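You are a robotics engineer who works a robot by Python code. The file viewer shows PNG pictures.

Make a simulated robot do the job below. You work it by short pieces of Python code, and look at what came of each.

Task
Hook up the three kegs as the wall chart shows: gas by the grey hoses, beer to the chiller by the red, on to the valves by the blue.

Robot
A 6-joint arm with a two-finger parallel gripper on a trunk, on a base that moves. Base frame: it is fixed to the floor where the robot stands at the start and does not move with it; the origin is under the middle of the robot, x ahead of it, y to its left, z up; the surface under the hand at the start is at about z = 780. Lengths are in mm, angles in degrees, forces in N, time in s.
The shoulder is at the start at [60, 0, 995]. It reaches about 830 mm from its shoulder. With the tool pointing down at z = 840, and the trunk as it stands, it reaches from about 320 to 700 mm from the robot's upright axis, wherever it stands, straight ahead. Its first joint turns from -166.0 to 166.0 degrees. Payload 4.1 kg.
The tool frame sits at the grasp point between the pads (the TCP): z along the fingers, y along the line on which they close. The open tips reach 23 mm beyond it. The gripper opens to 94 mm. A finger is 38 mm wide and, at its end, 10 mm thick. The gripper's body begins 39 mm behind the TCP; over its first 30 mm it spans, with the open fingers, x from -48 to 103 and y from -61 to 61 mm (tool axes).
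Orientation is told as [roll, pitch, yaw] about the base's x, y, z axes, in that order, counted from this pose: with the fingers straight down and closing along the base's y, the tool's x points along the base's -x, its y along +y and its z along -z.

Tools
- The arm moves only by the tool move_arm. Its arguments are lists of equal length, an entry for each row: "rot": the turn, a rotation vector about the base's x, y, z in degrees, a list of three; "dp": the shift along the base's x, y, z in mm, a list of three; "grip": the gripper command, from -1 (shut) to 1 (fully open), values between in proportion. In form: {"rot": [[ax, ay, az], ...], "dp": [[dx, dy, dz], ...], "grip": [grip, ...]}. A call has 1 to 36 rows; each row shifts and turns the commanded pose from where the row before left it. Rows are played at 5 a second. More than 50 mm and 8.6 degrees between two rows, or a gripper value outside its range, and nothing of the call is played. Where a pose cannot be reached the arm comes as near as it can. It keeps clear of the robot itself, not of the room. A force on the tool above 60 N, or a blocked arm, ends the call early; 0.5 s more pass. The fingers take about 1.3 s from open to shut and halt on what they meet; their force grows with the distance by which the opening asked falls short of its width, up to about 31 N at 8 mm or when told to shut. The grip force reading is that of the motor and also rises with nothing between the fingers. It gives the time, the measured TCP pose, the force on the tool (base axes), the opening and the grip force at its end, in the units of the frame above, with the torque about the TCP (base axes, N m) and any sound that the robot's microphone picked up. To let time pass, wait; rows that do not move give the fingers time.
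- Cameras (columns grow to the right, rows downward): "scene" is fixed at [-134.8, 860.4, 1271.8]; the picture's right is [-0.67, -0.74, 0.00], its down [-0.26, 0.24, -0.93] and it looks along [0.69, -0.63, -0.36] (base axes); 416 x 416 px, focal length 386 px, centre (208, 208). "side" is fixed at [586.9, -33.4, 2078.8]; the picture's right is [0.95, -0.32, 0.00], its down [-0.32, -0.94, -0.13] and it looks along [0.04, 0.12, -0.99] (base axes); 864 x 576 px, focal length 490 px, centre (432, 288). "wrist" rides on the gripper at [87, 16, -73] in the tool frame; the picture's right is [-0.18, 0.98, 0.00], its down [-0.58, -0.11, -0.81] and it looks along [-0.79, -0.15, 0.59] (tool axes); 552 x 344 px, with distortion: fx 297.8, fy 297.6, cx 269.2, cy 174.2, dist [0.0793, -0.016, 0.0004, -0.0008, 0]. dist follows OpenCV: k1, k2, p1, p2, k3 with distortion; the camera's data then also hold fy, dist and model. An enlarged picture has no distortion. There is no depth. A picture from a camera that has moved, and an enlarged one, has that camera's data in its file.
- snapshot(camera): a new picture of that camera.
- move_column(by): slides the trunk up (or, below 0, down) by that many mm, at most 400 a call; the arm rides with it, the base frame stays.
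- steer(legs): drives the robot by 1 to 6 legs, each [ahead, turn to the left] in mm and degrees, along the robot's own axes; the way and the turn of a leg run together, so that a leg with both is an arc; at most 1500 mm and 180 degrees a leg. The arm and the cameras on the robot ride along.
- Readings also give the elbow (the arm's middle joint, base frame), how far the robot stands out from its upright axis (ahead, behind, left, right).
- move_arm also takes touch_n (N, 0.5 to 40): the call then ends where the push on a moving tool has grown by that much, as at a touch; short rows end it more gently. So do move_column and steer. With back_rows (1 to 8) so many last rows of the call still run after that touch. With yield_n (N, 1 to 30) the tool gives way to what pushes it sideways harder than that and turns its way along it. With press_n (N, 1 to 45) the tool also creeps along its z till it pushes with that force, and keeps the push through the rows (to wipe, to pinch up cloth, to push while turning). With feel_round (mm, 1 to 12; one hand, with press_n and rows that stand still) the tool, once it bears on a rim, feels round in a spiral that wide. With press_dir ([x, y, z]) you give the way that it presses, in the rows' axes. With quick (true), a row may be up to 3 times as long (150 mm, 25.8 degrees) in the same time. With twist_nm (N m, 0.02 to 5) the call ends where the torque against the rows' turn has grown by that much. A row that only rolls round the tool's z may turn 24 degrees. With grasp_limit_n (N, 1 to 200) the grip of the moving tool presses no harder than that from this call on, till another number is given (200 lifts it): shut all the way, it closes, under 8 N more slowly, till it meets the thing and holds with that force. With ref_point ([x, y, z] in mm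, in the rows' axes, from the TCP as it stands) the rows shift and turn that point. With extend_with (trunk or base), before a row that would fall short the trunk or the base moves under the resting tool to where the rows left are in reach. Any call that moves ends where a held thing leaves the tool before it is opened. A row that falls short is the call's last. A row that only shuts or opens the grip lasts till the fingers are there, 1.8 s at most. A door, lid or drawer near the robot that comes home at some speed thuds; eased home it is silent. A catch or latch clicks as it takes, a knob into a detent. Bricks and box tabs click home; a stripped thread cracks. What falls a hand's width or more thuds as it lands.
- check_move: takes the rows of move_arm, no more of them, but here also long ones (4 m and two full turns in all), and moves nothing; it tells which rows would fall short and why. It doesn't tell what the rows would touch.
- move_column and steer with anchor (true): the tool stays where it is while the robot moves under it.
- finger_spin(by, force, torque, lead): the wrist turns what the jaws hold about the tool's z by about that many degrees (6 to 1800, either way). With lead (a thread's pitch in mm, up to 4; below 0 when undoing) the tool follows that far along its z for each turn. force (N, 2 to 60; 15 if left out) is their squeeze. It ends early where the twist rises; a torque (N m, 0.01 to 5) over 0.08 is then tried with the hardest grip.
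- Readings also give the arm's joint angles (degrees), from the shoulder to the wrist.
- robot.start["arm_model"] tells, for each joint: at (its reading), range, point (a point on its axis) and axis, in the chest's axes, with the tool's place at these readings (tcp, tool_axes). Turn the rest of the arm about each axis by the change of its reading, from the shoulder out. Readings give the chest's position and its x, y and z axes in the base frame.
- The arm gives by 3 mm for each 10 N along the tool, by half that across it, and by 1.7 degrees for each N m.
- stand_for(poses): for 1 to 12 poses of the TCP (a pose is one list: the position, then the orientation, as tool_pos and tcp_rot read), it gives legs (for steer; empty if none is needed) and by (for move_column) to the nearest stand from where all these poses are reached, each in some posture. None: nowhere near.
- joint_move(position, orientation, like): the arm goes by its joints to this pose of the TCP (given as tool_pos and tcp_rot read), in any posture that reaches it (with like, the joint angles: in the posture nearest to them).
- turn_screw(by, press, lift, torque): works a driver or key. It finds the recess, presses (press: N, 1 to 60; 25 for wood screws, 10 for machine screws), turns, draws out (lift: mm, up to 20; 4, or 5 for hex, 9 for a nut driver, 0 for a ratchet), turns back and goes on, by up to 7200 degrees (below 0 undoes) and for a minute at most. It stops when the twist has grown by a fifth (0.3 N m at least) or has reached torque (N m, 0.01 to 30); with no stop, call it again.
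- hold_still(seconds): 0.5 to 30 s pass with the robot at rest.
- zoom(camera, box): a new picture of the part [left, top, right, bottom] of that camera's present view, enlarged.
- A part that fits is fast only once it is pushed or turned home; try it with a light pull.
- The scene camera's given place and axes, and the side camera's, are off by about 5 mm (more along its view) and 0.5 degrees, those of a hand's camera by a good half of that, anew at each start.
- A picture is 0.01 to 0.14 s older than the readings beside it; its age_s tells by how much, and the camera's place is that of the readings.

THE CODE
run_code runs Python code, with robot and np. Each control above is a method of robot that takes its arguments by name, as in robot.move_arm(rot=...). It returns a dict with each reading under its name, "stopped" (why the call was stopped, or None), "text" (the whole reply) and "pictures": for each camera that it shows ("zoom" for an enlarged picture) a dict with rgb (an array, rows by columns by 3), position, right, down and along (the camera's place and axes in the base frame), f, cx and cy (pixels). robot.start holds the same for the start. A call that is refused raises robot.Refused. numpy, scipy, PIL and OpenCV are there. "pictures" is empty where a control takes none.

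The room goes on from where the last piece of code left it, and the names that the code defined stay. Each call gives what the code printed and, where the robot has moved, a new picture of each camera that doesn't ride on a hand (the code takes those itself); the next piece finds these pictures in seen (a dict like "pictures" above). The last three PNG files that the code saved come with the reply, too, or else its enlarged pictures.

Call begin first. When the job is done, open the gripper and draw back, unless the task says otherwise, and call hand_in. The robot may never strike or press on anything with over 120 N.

Request:
begin()

```text
The code runs in /workdir/runs/start0.
time: 0.0
tool_pos: [430.5, -12.7, 1226.5]
tcp_rot: [0.1, 0.1, 0.0]
wrist_force: [-0.3, 0.1, 0.2]
wrist_torque: [-0.01, -0.01, -0.01]
gripper_width: 94.1
gripper_force: 0.1
joint angles: [2.0, 1.7, 0.0, 77.9, 0.0, 100.4, -1.9]
elbow: [103.0, -2.1, 1306.8]
trunk travel left (down, up): [-425.0, 165.0]
robot x, y, heading: [2.8, 0.6, -0.0]
stands out: [478.0, 255.0, 275.0, 268.0]
chest position: [0.8, 0.1, 993.8]
chest axes: [[1.0, 0.0, 0.0], [0.0, 1.0, -0.0001], [0.0, 0.0001, 1.0]]
at 0 s; pictures: scene, side
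```

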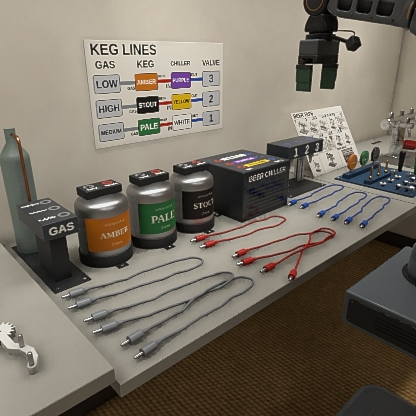

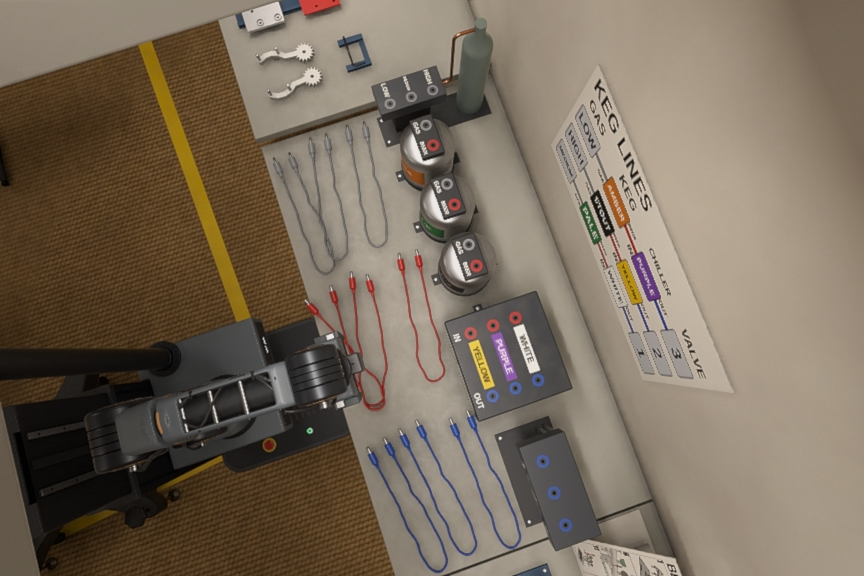

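```python
import numpy as np
from PIL import Image
print(robot.start.keys())
print(robot.start['arm_model'])
for k,v in robot.start['pictures'].items(): print(k,{a:b for a,b in v.items() if a!='rgb'})
def save(p,n,s=1):
    im=Image.fromarray(p['rgb'] if isinstance(p,dict) else p)
    if s!=1: im=im.resize((int(im.width*s),int(im.height*s)),Image.LANCZOS)
    im.save(n)
r=robot.zoom(camera='scene',box=[78,25,228,175]); save(r['pictures']['zoom'],'a.png'); print(r['pictures']['zoom']['rgb'].shape)
r=robot.zoom(camera='side',box=[350,50,560,300]); save(r['pictures']['zoom'],'b.png'); print(r['pictures']['zoom']['rgb'].shape)
r=robot.snapshot(camera='wrist'); save(r['pictures']['wrist'],'c.png',2)
print({a:b for a,b in r['pictures']['wrist'].items() if a!='rgb'})
print(r.keys())
```

```text
dict_keys(['stopped', 'text', 'time', 'tool_pos', 'tcp_rot', 'wrist_force', 'wrist_torque', 'gripper_width', 'gripper_force', 'joint angles', 'elbow', 'trunk travel left (down, up)', 'robot x, y, heading', 'stands out', 'chest position', 'chest axes', 'pictures', 'arm_model'])
{'at': [1.96, 1.66, 0.0, 77.89, -0.01, 100.43, -1.94], 'range': [[-164.0, 164.0], [-84.0, 118.0], [0.0, 0.0], [2.0, 147.0], [-164.0, 164.0], [-115.0, 115.0], [-172.0, 172.0]], 'point': [[60.0, 0.0, -160.8], [60.0, -0.1, 0.1], [62.7, -0.2, 93.7], [105.3, -1.6, 311.1], [204.6, -5.0, 366.2], [429.8, -12.7, 407.7], [429.8, -12.7, 337.7]], 'axis': [[0.0, 0.0001, -1.0], [0.0342, 0.9994, 0.0001], [0.0, 0.0, 0.0], [0.0342, 0.9994, 0.0001], [0.9829, -0.0336, 0.1812], [0.0342, 0.9994, -0.0001], [0.0001, -0.0001, -1.0]], 'slides': [False, False, False, False, False, False, False], 'tcp': [429.8, -12.7, 230.7], 'tool_axes': [[-1.0, 0.0004, -0.0001], [0.0004, 1.0, -0.0001], [0.0001, -0.0001, -1.0]]}
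scene {'position': array([-134.8,  860.4, 1271.8]), 'right': array([-0.6701, -0.7423,  0.    ]), 'down': array([-0.2648,  0.239 , -0.9342]), 'along': array([ 0.6935, -0.626 , -0.3567]), 'f': 386.2, 'cx': 208.0, 'cy': 208.0, 'age_s': 0.038}
wrist {'position': array([ 343.3,    2.7, 1297.1]), 'right': array([ 1.847e-01,  9.828e-01, -6.000e-04]), 'down': array([ 0.5821, -0.1088,  0.8058]), 'along': array([ 0.7919, -0.1493, -0.5921]), 'f': 297.8, 'cx': 269.2, 'cy': 174.2, 'fy': 297.6, 'dist': array([ 0.0793, -0.016 ,  0.0004, -0.0008,  0.    ]), 'model': 'radial', 'age_s': 0.045}
side {'position': array([ 586.9,  -33.4, 2078.8]), 'right': array([ 0.9469, -0.3216,  0.    ]), 'down': array([-0.3191, -0.9392, -0.1267]), 'along': array([ 0.0408,  0.12  , -0.9919]), 'f': 489.9, 'cx': 432.0, 'cy': 288.0, 'age_s': 0.039}
(416, 416, 3)
(576, 864, 3)
{'position': array([ 343.3,    2.7, 1297.1]), 'right': array([ 1.847e-01,  9.828e-01, -6.000e-04]), 'down': array([ 0.5821, -0.1088,  0.8058]), 'along': array([ 0.7919, -0.1493, -0.5921]), 'f': 297.8, 'cx': 269.2, 'cy': 174.2, 'fy': 297.6, 'dist': array([ 0.0793, -0.016 ,  0.0004, -0.0008,  0.    ]), 'model': 'radial', 'age_s': 0.045}
dict_keys(['stopped', 'text', 'taken', 'pictures'])
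at 0 s; pictures: a.png, b.png, c.png
```

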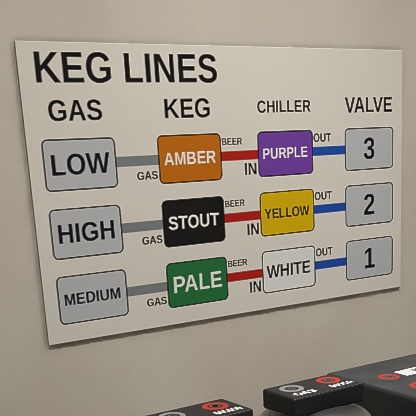

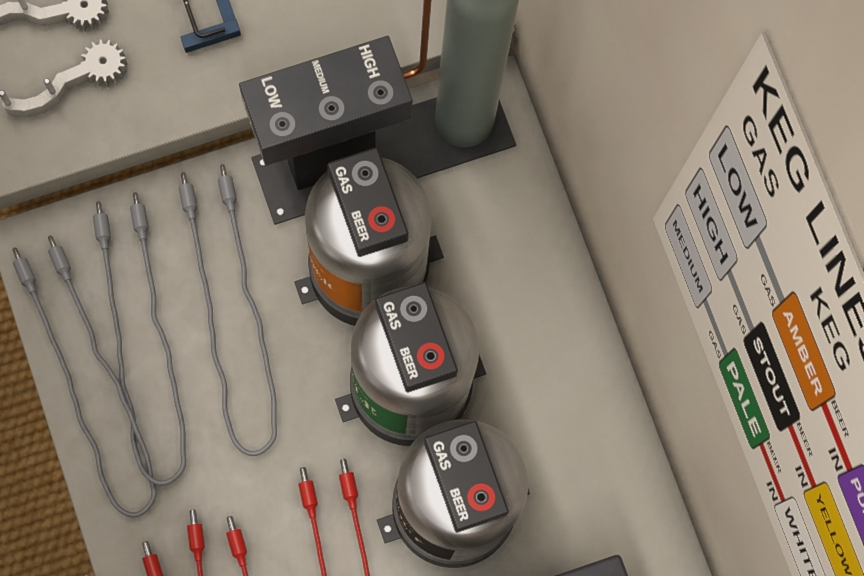

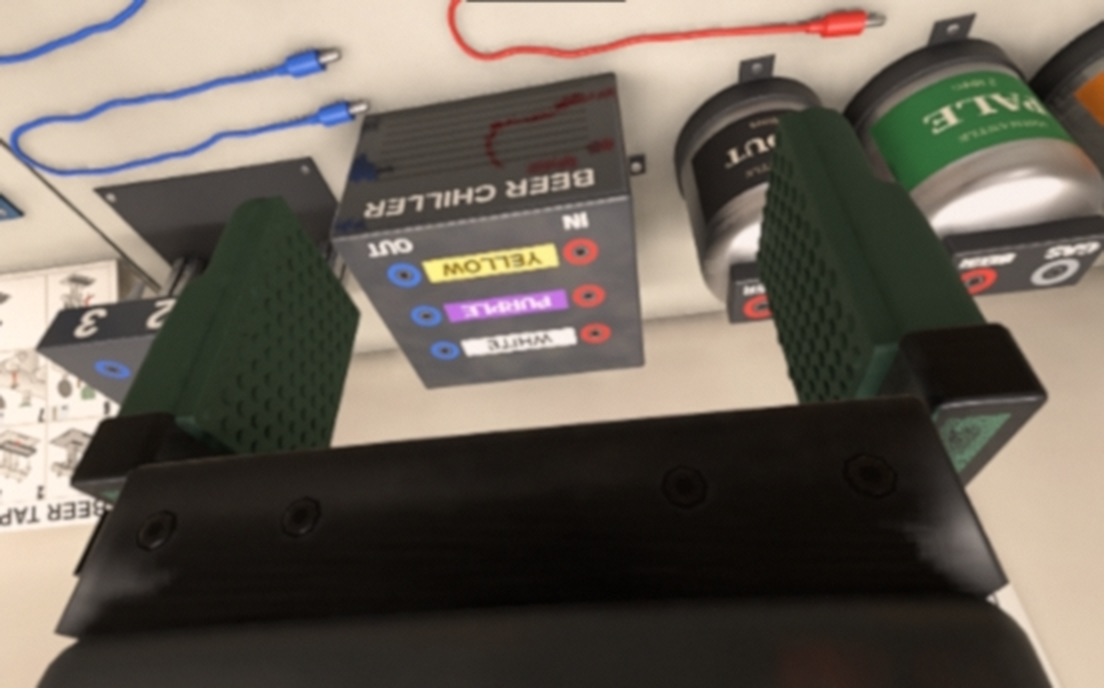

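```python
r=robot.zoom(camera='side',box=[260,110,404,206]); save(r['pictures']['zoom'],'a.png'); print({a:b for a,b in r['pictures']['zoom'].items() if a!='rgb'})
r=robot.zoom(camera='side',box=[340,280,640,576]); save(r['pictures']['zoom'],'b.png'); print({a:b for a,b in r['pictures']['zoom'].items() if a!='rgb'})
r=robot.zoom(camera='scene',box=[190,110,400,320]); save(r['pictures']['zoom'],'c.png',2)
```

```text
{'position': array([ 586.9,  -33.4, 2078.8]), 'right': array([ 0.9469, -0.3216,  0.    ]), 'down': array([-0.3191, -0.9392, -0.1267]), 'along': array([ 0.0408,  0.12  , -0.9919]), 'f': 2939.7, 'cx': 1032.0, 'cy': 1068.0, 'age_s': 0.039}
{'position': array([ 586.9,  -33.4, 2078.8]), 'right': array([ 0.9469, -0.3216,  0.    ]), 'down': array([-0.3191, -0.9392, -0.1267]), 'along': array([ 0.0408,  0.12  , -0.9919]), 'f': 953.4, 'cx': 319.1, 'cy': 15.6, 'age_s': 0.039}
at 0 s; pictures: a.png, b.png, c.png
```

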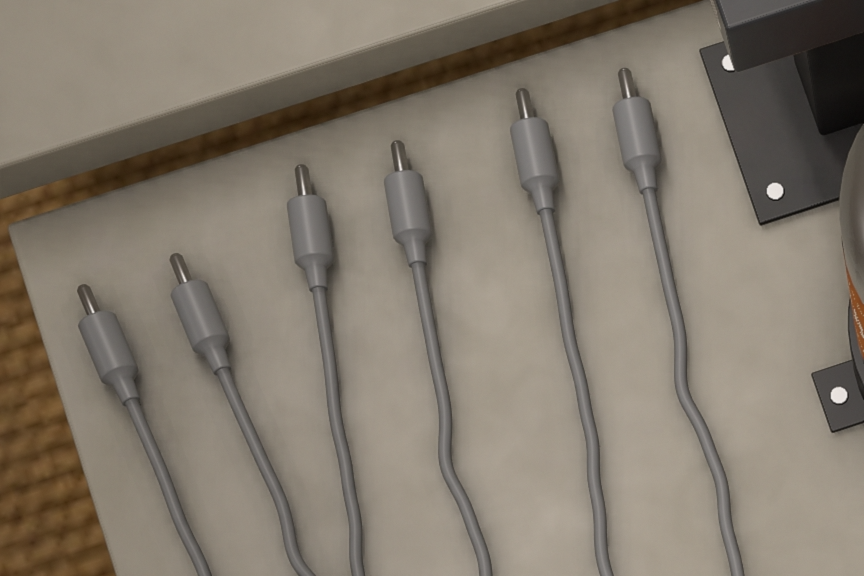

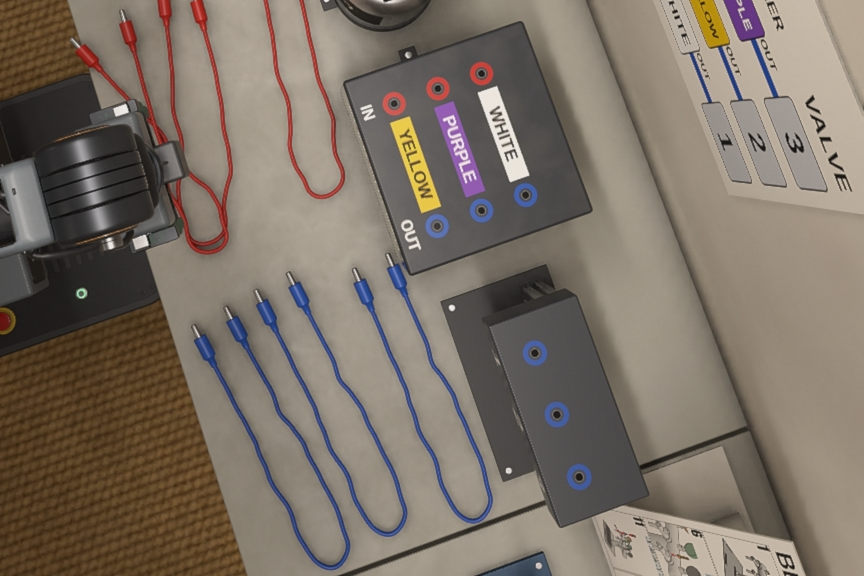

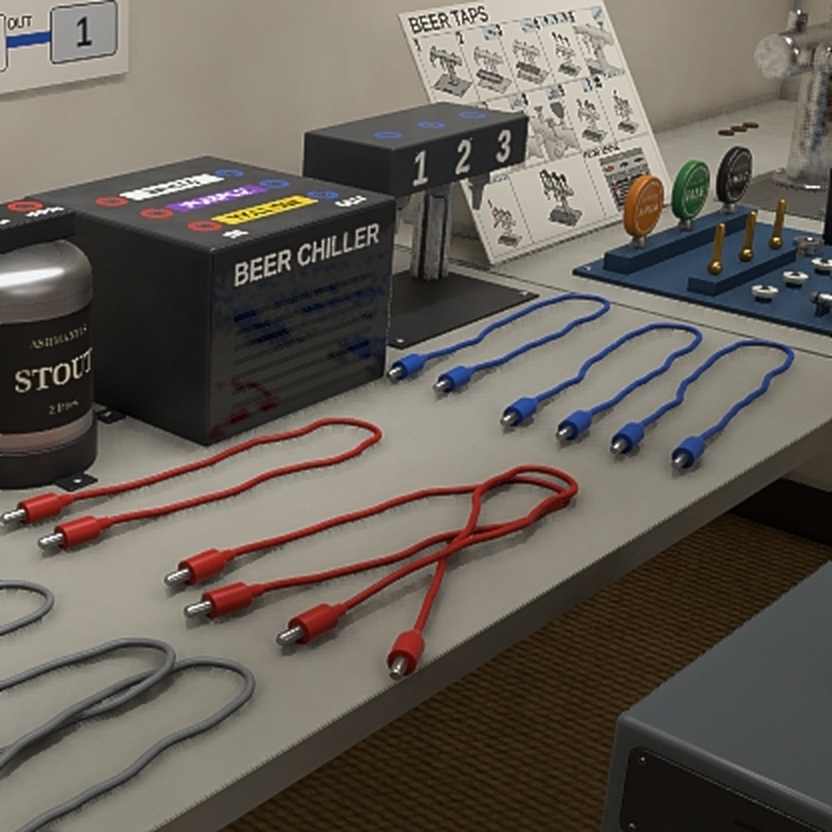

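```python
import cv2
from scipy.spatial.transform import Rotation as Rot
np.set_printoptions(precision=1,suppress=True,linewidth=160)
def ray(p,u,v):
    if 'dist' in p and p['dist'] is not None and np.any(np.array(p['dist'])!=0):
        K=np.array([[p['f'],0,p['cx']],[0,p.get('fy',p['f']),p['cy']],[0,0,1]])
        x,y=cv2.undistortPoints(np.array([[[u,v]]],float),K,np.array(p['dist'],float))[0,0]
    else: x,y=(u-p['cx'])/p['f'],(v-p['cy'])/p['f']
    d=x*np.array(p['right'])+y*np.array(p['down'])+np.array(p['along'])
    return np.array(p['position'],float),d/np.linalg.norm(d)
def onz(p,u,v,z):
    o,d=ray(p,u,v); return o+d*(z-o[2])/d[2]
def proj(p,P):
    q=np.array(P,float)-p['position']; x=q@p['right']/(q@p['along']); y=q@p['down']/(q@p['along'])
    if 'dist' in p and p['dist'] is not None:
        k1,k2,p1,p2,k3=p['dist']; r2=x*x+y*y; s=1+k1*r2+k2*r2*r2
        x,y=x*s+2*p1*x*y+p2*(r2+2*x*x), y*s+p1*(r2+2*y*y)+2*p2*x*y
    return np.array([p['cx']+p['f']*x,p['cy']+p.get('fy',p['f'])*y])
def tri(rays):
    A=np.zeros((3,3));b=np.zeros(3)
    for o,d in rays:
        M=np.eye(3)-np.outer(d,d);A+=M;b+=M@o
    P=np.linalg.solve(A,b)
    return P,[round(float(np.linalg.norm(np.cross(P-o,d))),1) for o,d in rays]
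S=robot.start['pictures']['side']; C=robot.start['pictures']['scene']
side_px=dict(LOW=(390,104),MED=(411.5,97),HIGH=(432.5,90),Ag=(426,125),Ab=(433,145.5),Pg=(447,184),Pb=(454.5,204.5),Sg=(469,245),Sb=(476.5,266),Yi=(470.5,333),Pi=(493,325.5),Wi=(515.5,318),Yo=(492.5,396.5),Po=(515.5,388),Wo=(538,380),V1=(543,461.5),V2=(554,493),V3=(565.5,525))
def cz(u,v): return (190+u/832*210,110+v/832*210)
sc_px=dict(Yi=cz(203,226),Pi=cz(157,213),Wi=cz(112,202),Yo=cz(322,194),Po=cz(275,184),Wo=cz(230,173),V1=cz(388,135),V2=cz(431,125),V3=cz(472,115),Sb=cz(24,206))
for k in sc_px: print(k,tri([ray(S,*side_px[k]),ray(C,*sc_px[k])]))
for n,(u,v) in dict(corner=(262,148),edge=(395,574),g1=(278,167),g6=(366,132),r1=(313,309),r6=(419,260),b1=(373,458),b6=(472,421)).items(): print(n,onz(S,u,v,785))
r=robot.zoom(camera='scene',box=[280,0,380,100]); save(r['pictures']['zoom'],'a.png',2)
r=robot.zoom(camera='scene',box=[0,140,230,370]); save(r['pictures']['zoom'],'b.png',2)
r=robot.zoom(camera='side',box=[270,200,450,420]); save(r['pictures']['zoom'],'c.png')
```

```text
Yi (array([684. , -23.2, 953.7]), [1.0, 1.0])
Pi (array([738. , -24. , 954.1]), [0.4, 0.4])
Wi (array([792.9, -24.5, 953.2]), [0.4, 0.4])
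Yo (array([ 683.8, -173.2,  955.7]), [1.3, 1.3])
Po (array([ 738.4, -173. ,  955. ]), [0.2, 0.2])
Wo (array([ 792.4, -172.6,  955.9]), [0.1, 0.1])
V1 (array([ 738.8, -336.4,  976.8]), [0.8, 0.8])
V2 (array([ 738.5, -405. ,  977.4]), [0.9, 0.9])
V3 (array([ 738.4, -473.9,  978.4]), [0.7, 0.7])
Sb (array([744.4, 115. , 982.2]), [0.7, 0.7])
corner [320.8 643.5 785. ]
edge [ 323.5 -523.8  785. ]
g1 [347.1 576.8 785. ]
g6 [607.1 595.3 785. ]
r1 [323.7 171.4 785. ]
r6 [631.5 206.  785. ]
b1 [ 357.1 -242.2  785. ]
b6 [ 626.6 -236.7  785. ]
at 0 s; pictures: a.png, b.png, c.png
```

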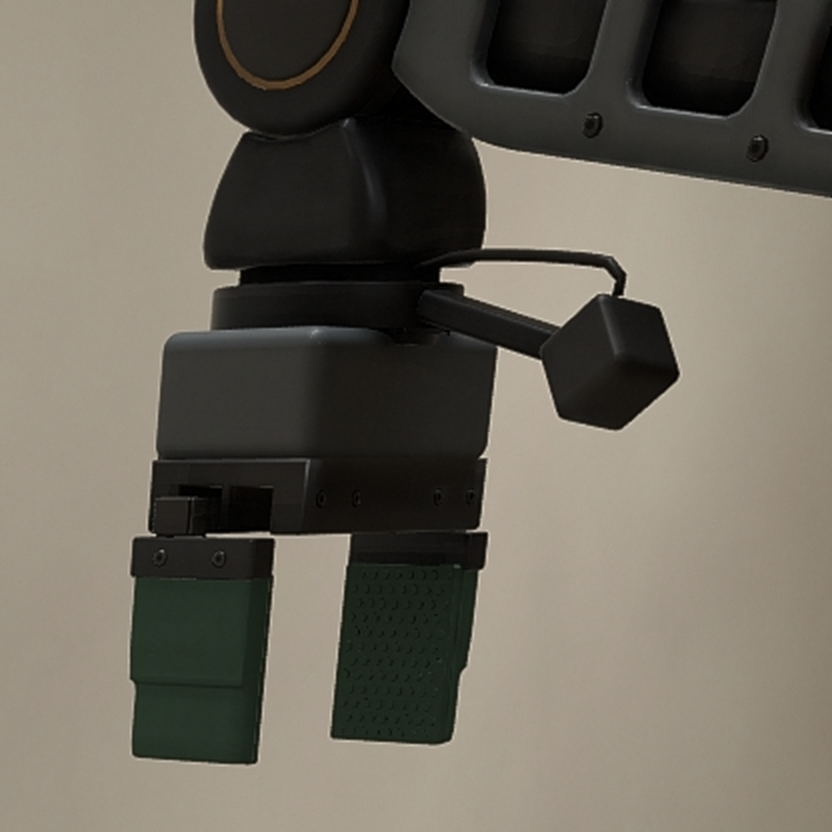

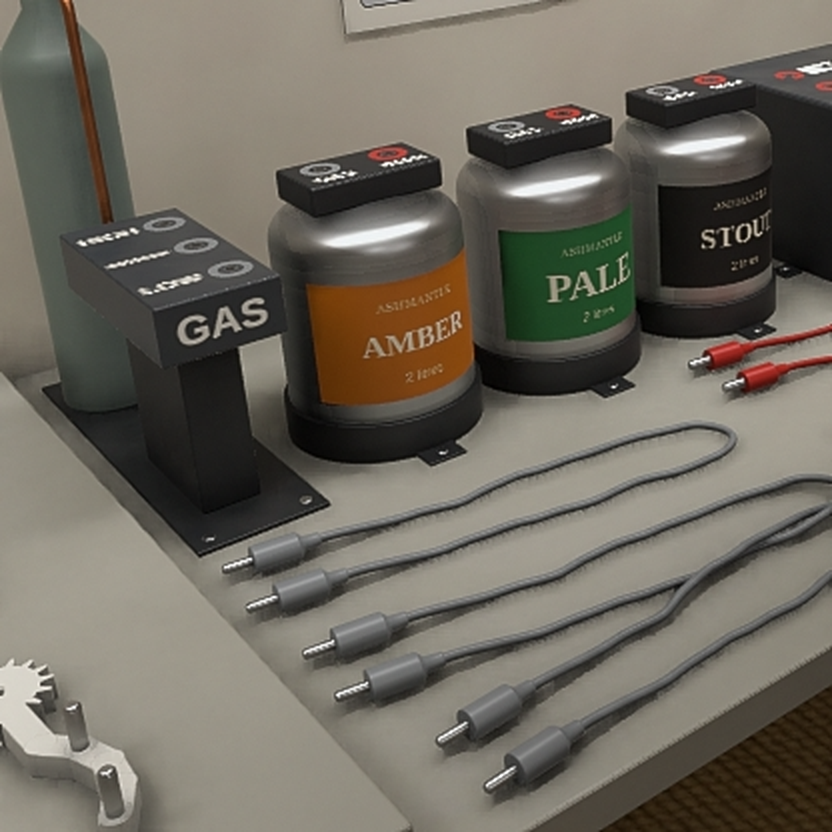

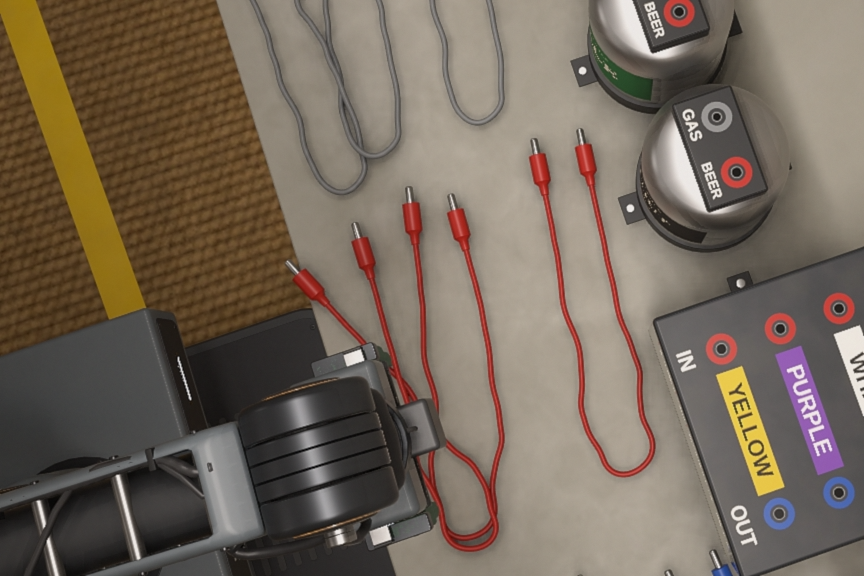

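```python
R0=np.diag([-1.,1,-1])
def rpy2R(r): return Rot.from_euler('xyz',r,degrees=True).as_matrix()@R0
def R2rpy(R): return Rot.from_matrix(R@R0).as_euler('xyz',degrees=True)
class G: pass
g=G(); g.r=robot.start; g.grip=1.0
def upd(r):
    if 'tool_pos' in r: g.r=r
    return r
def pos(): return np.array(g.r['tool_pos'],float)
def ori(): return rpy2R(g.r['tcp_rot'])
def st(tag=''):
    r=g.r
    print(tag,'t',r['time'],'pos',r['tool_pos'],'rot',r['tcp_rot'],'F',r['wrist_force'],'w',r['gripper_width'],'gf',r['gripper_force'],'J',r['joint angles'],'STOP' if r['stopped'] else '',r['stopped'] or '', [ (k,r[k]) for k in r if 'sound' in k or 'heard' in k])
def rows(P0,Ra,P1,Rb,step=40,astep=7.5,n=None):
    d=np.array(P1,float)-P0; rv=Rot.from_matrix(Rb@Ra.T).as_rotvec(degrees=True)
    if n is None: n=int(max(1,np.ceil(np.linalg.norm(d)/step),np.ceil(np.linalg.norm(rv)/astep)))
    return [(rv/n).tolist()]*n,[(d/n).tolist()]*n
def goto(P,R=None,grip=None,step=40,astep=7.5,quiet=False,**kw):
    if R is None: R=ori()
    if grip is not None: g.grip=grip
    ro,dp=rows(pos(),ori(),P,R,step,astep)
    for i in range(0,len(ro),36):
        r=upd(robot.move_arm(rot=ro[i:i+36],dp=dp[i:i+36],grip=[g.grip]*len(ro[i:i+36]),**kw))
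        if r['stopped']: break
    if not quiet or r['stopped']: st('goto')
    return r
r=goto([400,100,1180],rpy2R([0,0,35]))
print(r['text']); print(r['pictures'].keys())
u,v=proj(C,pos()+[0,0,60])
z=robot.zoom(camera='scene',box=[int(u-55),int(v-55),int(u+55),int(v+55)])['pictures']['zoom']
im=cv2.resize(z['rgb'],None,fx=2,fy=2,interpolation=cv2.INTER_CUBIC).copy()
im=(255*(im/255.)**0.6).astype(np.uint8)
for x in range(-60,121,20):
    for zz in range(-180,41,20):
        a=proj(z,pos()+ori()@np.array([x,0,zz]))*2
        cv2.circle(im,(int(a[0]),int(a[1])),4 if (x==0 and zz==0) else 2,(255,0,0),-1)
save(im,'a.png')
```

```text
goto t 1.5 pos [399.1, 99.3, 1178.5] rot [-0.4, 0.0, 34.8] F [0.4, -1.2, -0.3] w 94.1 gf 0.1 J [-16.6, -3.4, 0.0, 91.7, -0.4, 91.6, -18.3]   []
time: 1.5
tool_pos: [399.1, 99.3, 1178.5]
tcp_rot: [-0.4, 0.0, 34.8]
wrist_force: [0.4, -1.2, -0.3]
wrist_torque: [-0.02, -0.02, 0.0]
gripper_width: 94.1
gripper_force: 0.1
joint angles: [-16.6, -3.4, 0.0, 91.7, -0.4, 91.6, -18.3]
elbow: [77.0, 6.2, 1308.2]
joints allow a turn about the tool's z of: [190.0, -150.0]
trunk travel left (down, up): [-425.0, 165.0]
robot x, y, heading: [2.8, 0.6, -0.0]
stands out: [450.0, 255.0, 275.0, 268.0]
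chest position: [0.8, -0.0, 993.8]
chest axes: [[1.0, 0.0, 0.0], [0.0, 1.0, 0.0], [0.0, 0.0, 1.0]]
dict_keys([])
at 2 s; pictures: scene, side, a.png
```

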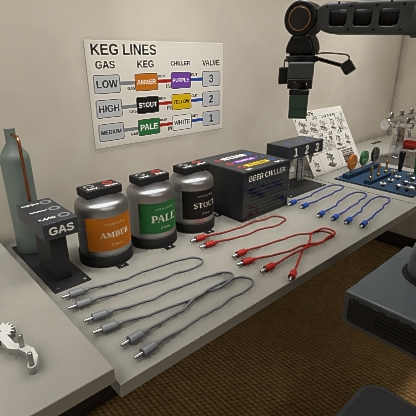

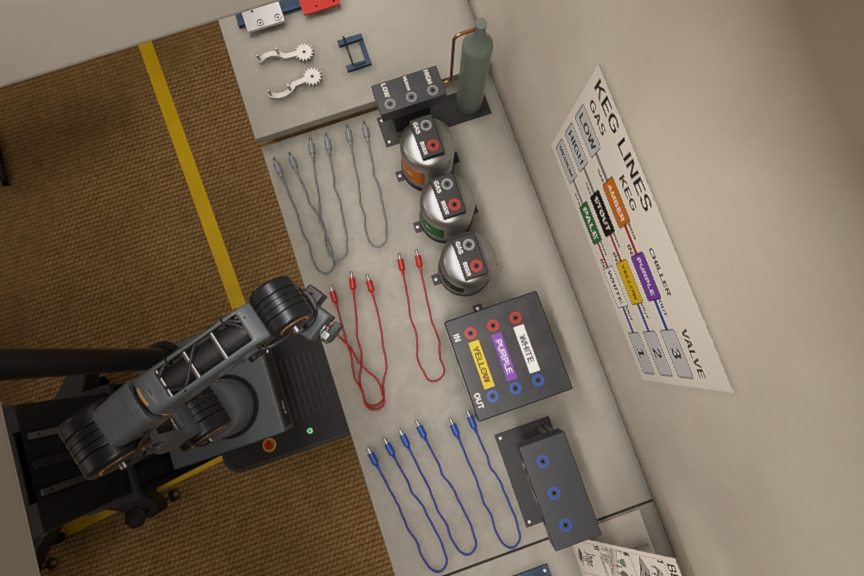

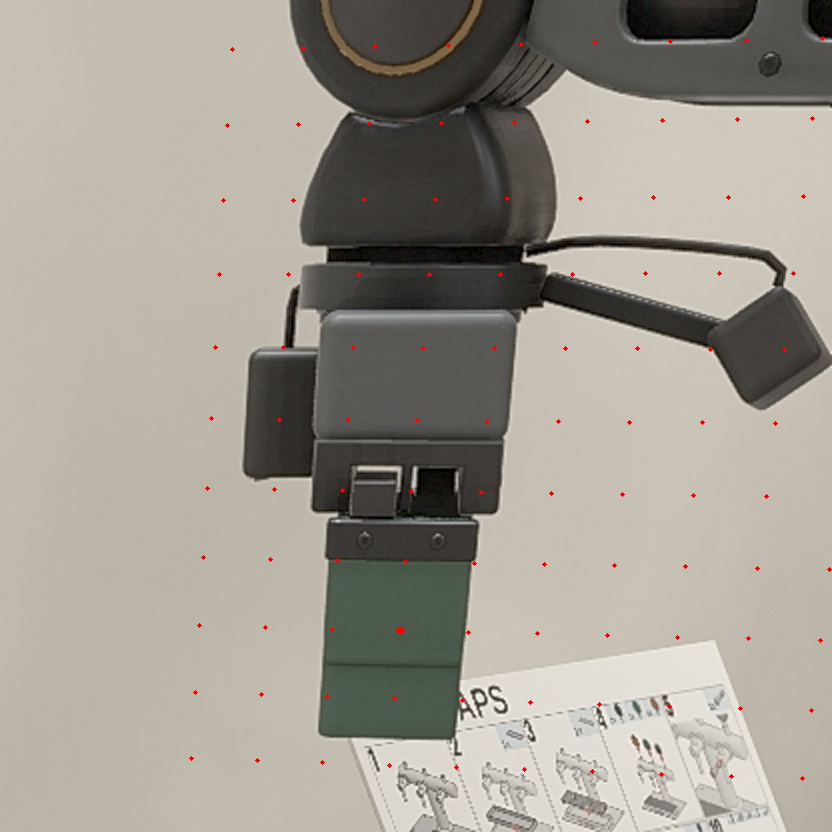

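```python
from scipy.optimize import least_squares
AM=robot.start['arm_model']; JI=[0,1,3,4,5,6]
def fk(q):
    R=np.eye(3);t=np.zeros(3);pts=[]
    for i in range(7):
        if i==2: pts.append(R@np.array(AM['point'][i])+t); continue
        a=np.array(AM['axis'][i]);a=a/np.linalg.norm(a);p=np.array(AM['point'][i])
        pts.append(R@p+t)
        Ri=Rot.from_rotvec(a*np.radians(q[i]-AM['at'][i])).as_matrix()
        t=t+R@(p-Ri@p);R=R@Ri
    return R@np.array(AM['tcp'])+t,R@np.array(AM['tool_axes']).T,pts
LO=np.array([AM['range'][i][0] for i in JI]);HI=np.array([AM['range'][i][1] for i in JI])
def q7(x): return np.array([x[0],x[1],0,x[2],x[3],x[4],x[5]])
def ik(P,R,chest,head=0,q0=None):
    Rz=Rot.from_euler('z',head,degrees=True).as_matrix()
    Pl=Rz.T@(np.array(P)-chest);Rl=Rz.T@R
    if q0 is None: q0=[0,20,0,80,0,70,0]
    def f(x):
        p,r,_=fk(q7(x)); return np.r_[p-Pl,200*Rot.from_matrix(r@Rl.T).as_rotvec()]
    s=least_squares(f,np.clip(np.array(q0,float)[JI],LO+.01,HI-.01),bounds=(LO,HI),max_nfev=60)
    return q7(s.x),float(np.linalg.norm(s.fun))
print(fk(g.r['joint angles'])[0]+g.r['chest position'],pos())
B=32.
def Rpick(az,b=None):   # az: direction of the pin, degrees from +x
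    return rpy2R([0,-(90-(b or B)),0]) if False else Rot.from_euler('z',az,degrees=True).as_matrix()@Rot.from_euler('y',90-(b or B),degrees=True).as_matrix()@Rot.from_euler('z',180,degrees=True).as_matrix()@R0 if False else _Rp(az,b or B)
def _Rp(az,b):
    h=np.array([np.cos(np.radians(az)),np.sin(np.radians(az)),0]);up=np.array([0,0,1.]);b=np.radians(b)
    z=h*np.cos(b)-up*np.sin(b);x=h*np.sin(b)+up*np.cos(b)
    return np.c_[x,np.cross(z,x),z]
def Rpick(az,b=None): return _Rp(az,b or B)
def Rins(az,b=None):    # az: horizontal direction in which the fingers point
    h=np.array([np.cos(np.radians(az)),np.sin(np.radians(az)),0]);up=np.array([0,0,1.]);b=np.radians(b or B)
    z=h*np.sin(b)-up*np.cos(b);x=-h*np.cos(b)-up*np.sin(b)
    return np.c_[x,np.cross(z,x),z]
print(R2rpy(Rpick(90)),R2rpy(Rins(0)))
for nm,P,R in [('b6',[627,-265,810],Rpick(90)),('b1',[357,-265,810],Rpick(90)),('Wo',[772,-173,990],Rins(0)),('V3',[718,-474,1010],Rins(0))]:
  for ch in ([50,-300,1000],[50,-300,1100]):
    print(nm,ch,ik(P,R,np.array(ch)))
```

```text
[ 400.    99.8 1176.8] [ 399.1   99.3 1178.5]
[  0.  58. -90.] [  0. -32.   0.]
b6 [50, -300, 1000] (array([12.6, 57.7,  0. , 81.8, 59.7, 73.6, 41.4]), 3.404678522309815e-13)
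b6 [50, -300, 1100] (array([12.6, 72.3,  0. , 73. , 61.3, 70.6, 36. ]), 2.0377449559818737e-13)
b1 [50, -300, 1000] (array([ 25. ,  34.7,   0. , 140.4,  62.4,  60.2,   5.2]), 4.842172667163775e-12)
b1 [50, -300, 1100] (array([ 25. ,  56.4,   0. , 131. ,  69.5,  55.1,  -8.2]), 1.892664835821192e-13)
Wo [50, -300, 1000] (array([-12.6,  45.4,   0. ,  59.8,  -9.6,  43.8,  17.7]), 2.0367172948020155e-12)
Wo [50, -300, 1100] (array([-12.6,  51.7,   0. ,  66.1, -12.8,  31.5,  21.7]), 1.770216178814535e-13)
V3 [50, -300, 1000] (array([ 18.7,  35.8,   0. ,  72.7,  14.7,  41.9, -27.1]), 9.032580201251115e-14)
V3 [50, -300, 1100] (array([ 18.7,  42.4,   0. ,  79.3,  20.3,  29.2, -33.9]), 1.1937464210783426e-12)
at 2 s; pictures: none, as the robot has not moved
```

```python
def snap(c='wrist'): return robot.snapshot(camera=c)['pictures'][c]
def zoomat(c,cam,P,half):
    u,v=proj(cam,P); H,W=cam['rgb'].shape[:2]; hw=half*W/H
    hw=int(round(hw));half=int(round(half))
    u=int(np.clip(round(u),hw,W-hw));v=int(np.clip(round(v),half,H-half))
    return robot.zoom(camera=c,box=[u-hw,v-half,u+hw,v+half])['pictures']['zoom']
goto([560,-90,1150],rpy2R([0,0,0]))
goto([640,-90,1060],rpy2R([0,10,0]))
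w=snap(); save(w,'a.png',2)
z=zoomat('wrist',w,[738,-24,954],30); save(z,'b.png',2); print({a:b for a,b in z.items() if a!='rgb'})
Rc=np.c_[w['right'],w['down'],w['along']]; print(np.round(ori().T@Rc,4).tolist(), ori().T@(w['position']-pos()))
```

```text
goto t 3.4 pos [560.7, -89.1, 1151.3] rot [0.3, -0.1, 0.1] F [-0.7, 0.0, -0.8] w 94.1 gf 0.0 J [10.2, 27.9, 0.0, 55.6, 0.4, 96.5, -10.3]   []
goto t 4.6 pos [630.4, -89.3, 1067.0] rot [0.0, 8.6, 0.0] F [-1.7, 0.4, 0.5] w 94.1 gf 0.1 J [8.5, 60.5, 0.0, 13.6, -1.4, 114.4, -9.0]   []
{'position': array([ 554.7,  -73.8, 1152. ]), 'right': array([ 0.2,  1. , -0. ]), 'down': array([ 0.7, -0.1,  0.7]), 'along': array([ 0.7, -0.1, -0.7]), 'f': 1726.4, 'cx': -306.3, 'cy': 301.3, 'age_s': 0.031}
[[-0.1835, -0.5804, -0.7933], [0.983, -0.1085, -0.1482], [-0.0001, -0.8071, 0.5905]] [ 87.6  15.5 -72.7]
at 5 s; pictures: scene, side, a.png, b.png
```

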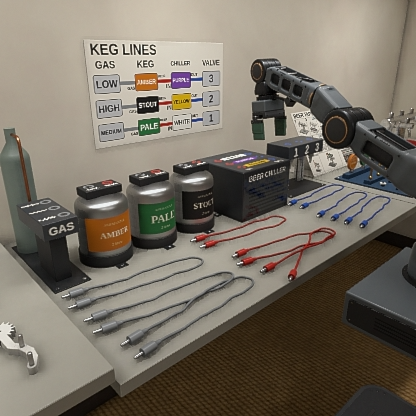

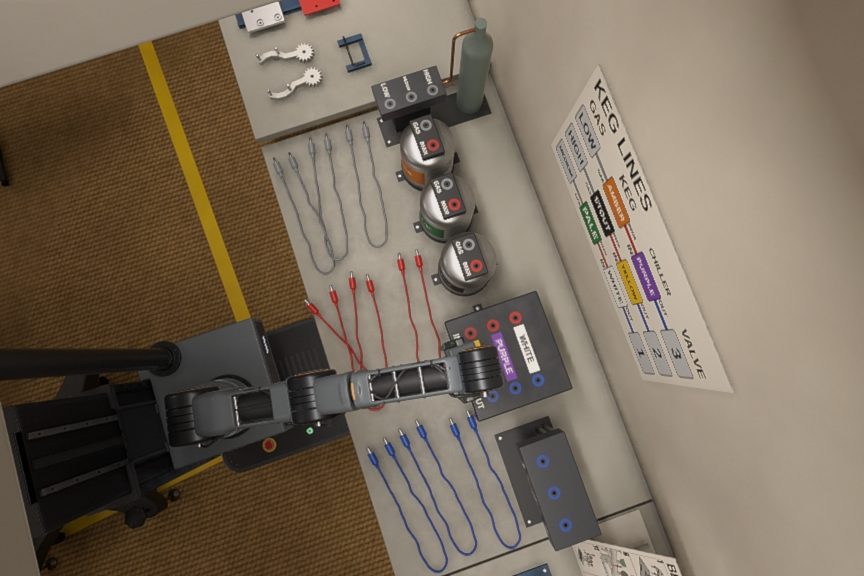

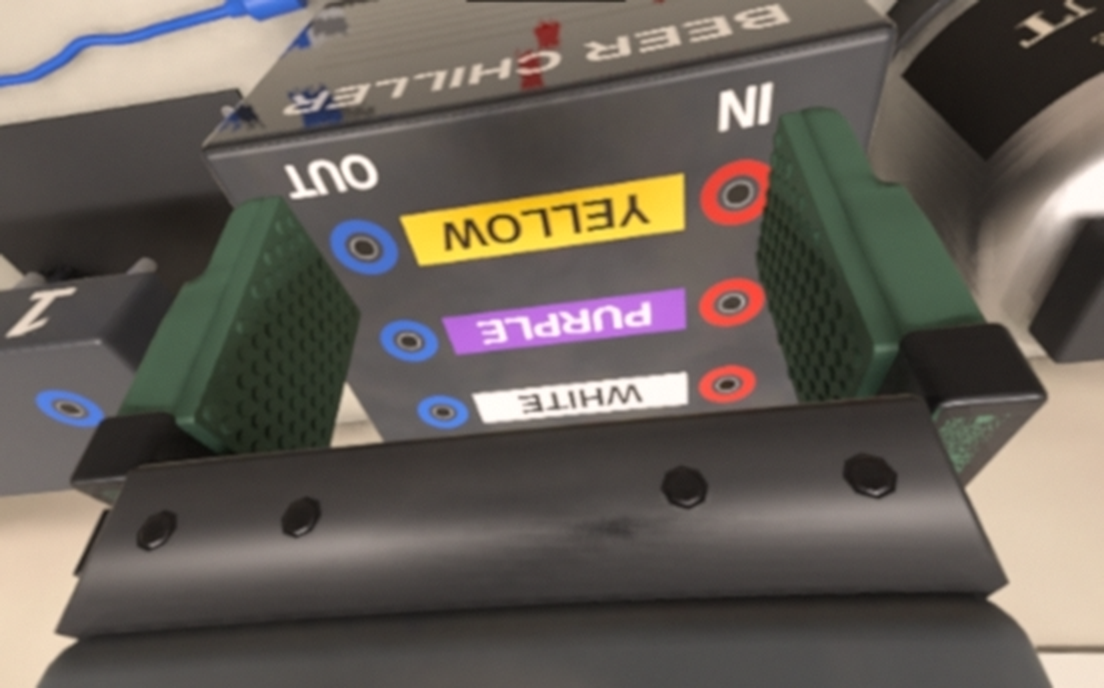

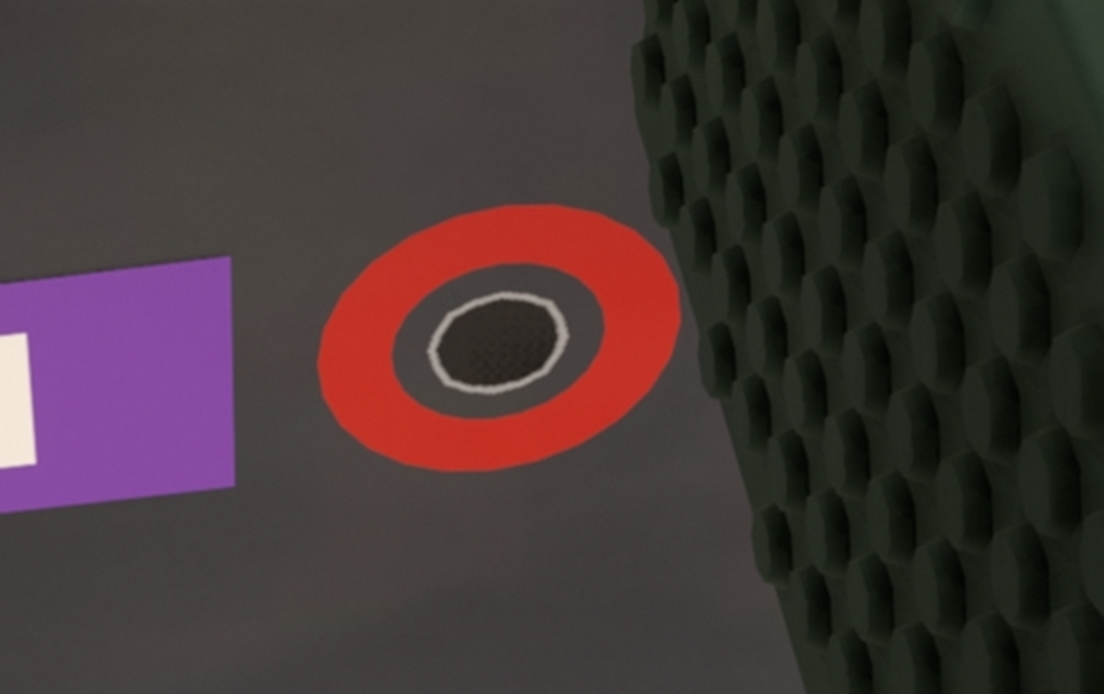

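```python
print(g.r['text'])
def projN(p,P):
    q=P-p['position']; d=q@p['along']; x=q@p['right']/d; y=q@p['down']/d
    if 'dist' in p and p['dist'] is not None:
        k1,k2,p1,p2,k3=p['dist']; r2=x*x+y*y; s=1+k1*r2+k2*r2*r2
        x,y=x*s+2*p1*x*y+p2*(r2+2*x*x), y*s+p1*(r2+2*y*y)+2*p2*x*y
    return p['cx']+p['f']*x,p['cy']+p.get('fy',p['f'])*y
def rect(p,P,hx=25,hy=None,s=8):
    # top-down view: image up = +x, image left = +y
    hy=hy or hx
    a=np.arange(-hx*s,hx*s+1)/s; b=np.arange(-hy*s,hy*s+1)/s
    X,Y=np.meshgrid(-a,-b,indexing='ij')
    Q=np.stack([P[0]+X,P[1]+Y,np.full_like(X,P[2])],-1)
    u,v=projN(p,Q)
    return cv2.remap(p['rgb'],(u-.5).astype(np.float32),(v-.5).astype(np.float32),cv2.INTER_CUBIC)
def findring(p,P,h=28,s=6,srch=11):
    im=rect(p,P,h,s=s); f=cv2.GaussianBlur(im.astype(np.float32),(0,0),1.2)
    gx=cv2.Sobel(f,cv2.CV_32F,1,0);gy=cv2.Sobel(f,cv2.CV_32F,0,1)
    m=np.sqrt((gx**2+gy**2).sum(-1)); m=np.minimum(m,np.percentile(m,96))
    n=int(16.5*s); yy,xx=np.mgrid[-n:n+1,-n:n+1]/s; rr=np.hypot(xx,yy)
    T=(np.exp(-((rr-RO)/.45)**2)+np.exp(-((rr-RO*.585)/.35)**2)+np.exp(-((rr-RO*.355)/.5)**2)).astype(np.float32)
    c=cv2.matchTemplate(m,T,cv2.TM_CCOEFF_NORMED)
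    i,j=np.unravel_index(np.argmax(c),c.shape); sc=c[i,j]
    di=dj=0
    if 0<i<c.shape[0]-1 and 0<j<c.shape[1]-1:
        di=.5*(c[i-1,j]-c[i+1,j])/(c[i-1,j]-2*sc+c[i+1,j]); dj=.5*(c[i,j-1]-c[i,j+1])/(c[i,j-1]-2*sc+c[i,j+1])
    ii,jj=i+di+n,j+dj+n
    Q=np.array([P[0]+h-ii/s,P[1]+h-jj/s,P[2]])
    im=im.copy(); cv2.circle(im,(int(round(jj)),int(round(ii))),int(RO*s),(0,255,0),1); cv2.circle(im,(int(round(jj)),int(round(ii))),2,(0,255,0),-1)
    return Q,float(sc),im
SK=dict(Yi=[684,-23.5,954.5],Pi=[738,-24,954.5],Wi=[792.5,-24,954.5],Yo=[684,-173,954.5],Po=[738,-173,954.5],Wo=[792.5,-173,954.5],V1=[738.5,-336,977],V2=[738.5,-405,977],V3=[738.5,-474,977])
SK={k:np.array(v,float) for k,v in SK.items()}
for RO in (13,13.5,14,14.5,15,15.5): print(RO,findring(z,SK['Pi'])[:2])
```

```text
time: 4.6
tool_pos: [630.4, -89.3, 1067.0]
tcp_rot: [0.0, 8.6, 0.0]
wrist_force: [-1.7, 0.4, 0.5]
wrist_torque: [-0.01, -0.03, 0.0]
gripper_width: 94.1
gripper_force: 0.1
joint angles: [8.5, 60.5, 0.0, 13.6, -1.4, 114.4, -9.0]
elbow: [344.7, -42.7, 1115.4]
out of reach, approached as far as the arm can: row 4 (row 4: joint 5 at its end (1 is at the shoulder); short by 13.0 mm and 1.0 degrees)
joints allow a turn about the tool's z of: [180.0, -160.0]
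trunk travel left (down, up): [-425.0, 165.0]
robot x, y, heading: [2.8, 0.6, -0.0]
stands out: [704.0, 255.0, 275.0, 268.0]
chest position: [-0.1, -0.3, 992.5]
chest axes: [[1.0, 0.0, 0.0003], [0.0, 1.0, -0.0001], [-0.0003, 0.0001, 1.0]]
13 (array([736.1, -28.3, 954.5]), 0.8419952392578125)
13.5 (array([736.1, -28.3, 954.5]), 0.7171828150749207)
14 (array([736.3, -27.6, 954.5]), 0.3335091769695282)
14.5 (array([735. , -29. , 954.5]), 0.18413226306438446)
15 (array([736.8, -26.4, 954.5]), 0.1354396641254425)
15.5 (array([734.7, -30.3, 954.5]), 0.12169808894395828)
at 5 s; pictures: none, as the robot has not moved
```

```python
RO=13.15
_goto=goto
def goto(P,R=None,grip=None,step=40,astep=7.5,quiet=False,**kw):
    r=_goto(P,R,grip,step,astep,quiet,**kw)
    for l in r['text'].split('\n'):
        if 'out of reach' in l or 'sound' in l or 'heard' in l or 'click' in l or 'thud' in l: print('  !!',l)
    return r
OBS=[]
def visible(w,P):
    q=np.array(P)-w['position']
    if q@w['along']<40: return False
    u,v=proj(w,P)
    return 20<u<532 and 15<v<215
def survey(names,tiles):
    w=snap()
    for k in names:
        if not visible(w,SK[k]): continue
        d=np.linalg.norm(SK[k]-w['position'])
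        z=zoomat('wrist',w,SK[k],max(29,298*30/d))
        Q,sc,im=findring(z,SK[k])
        print('  ',k,Q,round(sc,2),int(d))
        if sc>0.6:
            OBS.append(dict(k=k,uv=proj(z,Q),cam={a:b for a,b in z.items() if a!='rgb'},P=pos(),R=ori(),sc=sc))
        tiles.append(cv2.resize(im,(160,160)))
def sheet(tiles,n,cols=6):
    if not tiles: return
    t=tiles+[np.zeros_like(tiles[0])]*((-len(tiles))%cols)
    save(np.vstack([np.hstack(t[i:i+cols]) for i in range(0,len(t),cols)]),n)
tiles=[]
for P,rp in [([600,-95,1080],[0,0,0]),([640,-40,1030],[0,-10,0]),([640,-170,1030],[0,-10,0]),([640,-120,1060],[0,0,55]),([640,-60,1060],[0,0,-50]),([620,-200,1070],[0,-5,-40])]:
    goto(P,rpy2R(rp)); robot.hold_still(seconds=0.5); upd(robot.hold_still(seconds=0.5))
    survey(SK.keys(),tiles)
sheet(tiles,'a.png')
```

```text
goto t 5.6 pos [600.2, -96.8, 1080.0] rot [0.2, 0.0, 0.0] F [0.2, -0.7, 0.2] w 94.1 gf 0.0 J [10.1, 35.5, 0.0, 55.8, 0.2, 88.7, -10.2]   []
   Yi [680.4 -29.4 954.5] 0.79 267
   Pi [733.5 -29.4 954.5] 0.81 305
   Wi [786.7 -29.4 954.5] 0.88 347
   Yo [ 680.6 -174.5  954.5] 0.9 277
   Po [ 733.9 -174.5  954.5] 0.9 313
   Wo [ 787.2 -174.5  954.5] 0.88 354
   V1 [ 730.6 -329.9  977. ] 0.47 383
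goto t 7.7 pos [639.3, -39.9, 1030.9] rot [0.0, -9.7, -0.2] F [-0.6, 0.0, -0.1] w 94.1 gf 0.1 J [4.1, 35.8, 0.0, 64.2, 0.7, 70.2, -4.2]   []
   Yi [679.1 -27.6 954.5] 0.75 194
   Pi [731.4 -27.6 954.5] 0.76 236
   Wi [783.6 -27.6 954.5] 0.77 283
   Yo [ 679.3 -170.   954.5] 0.75 244
   Po [ 743.  -184.5  954.5] 0.12 279
   Wo [ 785.9 -164.5  954.5] 0.13 320
goto t 9.9 pos [639.3, -169.5, 1031.4] rot [-0.2, -10.2, 0.1] F [0.5, -0.5, 0.9] w 94.1 gf 0.0 J [17.1, 41.6, 0.0, 54.5, 3.0, 74.1, -17.7]   []
   Pi [732.  -31.6 954.5] 0.8 269
   Wi [787.4 -18.2 954.5] 0.07 311
   Yo [ 679.9 -174.7  954.5] 0.79 195
   Po [ 732.3 -174.6  954.5] 0.8 238
   Wo [ 784.8 -174.5  954.5] 0.8 285
   V1 [ 727.2 -325.8  977. ] 0.13 291
goto t 12.9 pos [640.5, -119.2, 1059.4] rot [0.1, -0.2, 55.3] F [-0.2, -0.2, 0.3] w 94.1 gf 0.0 J [11.7, 49.6, 0.0, 35.4, 0.3, 95.1, -67.0]   []
   Yi [683.5 -31.9 954.5] 0.9 260
   Pi [736.7 -31.8 954.5] 0.89 286
   Wi [789.9 -31.7 954.5] 0.87 319
   Po [ 737.1 -176.9  954.5] 0.9 238
   Wo [ 790.3 -176.8  954.5] 0.9 277
goto t 17.2 pos [641.2, -60.0, 1061.3] rot [0.0, 0.2, -49.9] F [-0.9, 0.6, 0.3] w 94.1 gf 0.0 J [5.9, 46.0, 0.0, 41.4, 0.0, 92.8, 44.0]   []
   Pi [736.3 -24.8 954.5] 0.81 231
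   Wi [789.6 -24.7 954.5] 0.91 267
   Yo [ 683.3 -170.2  954.5] 0.9 275
   Po [ 736.7 -170.1  954.5] 0.9 296
   Wo [ 790.  -170.1  954.5] 0.89 325
goto t 19.4 pos [620.1, -197.0, 1071.1] rot [0.0, -4.8, -40.1] F [0.6, -0.8, -0.5] w 94.1 gf 0.0 J [19.0, 45.3, 0.0, 41.2, -1.7, 89.0, 21.0]   []
   Yo [ 680.6 -175.3  954.5] 0.84 222
   Po [ 733.7 -175.4  954.5] 0.2 256
   Wo [ 786.8 -175.1  954.5] 0.26 296
   V1 [ 730.8 -330.3  977. ] 0.75 316
   V2 [ 731.1 -396.6  977. ] 0.74 365
at 20 s; pictures: scene, side, a.png
```

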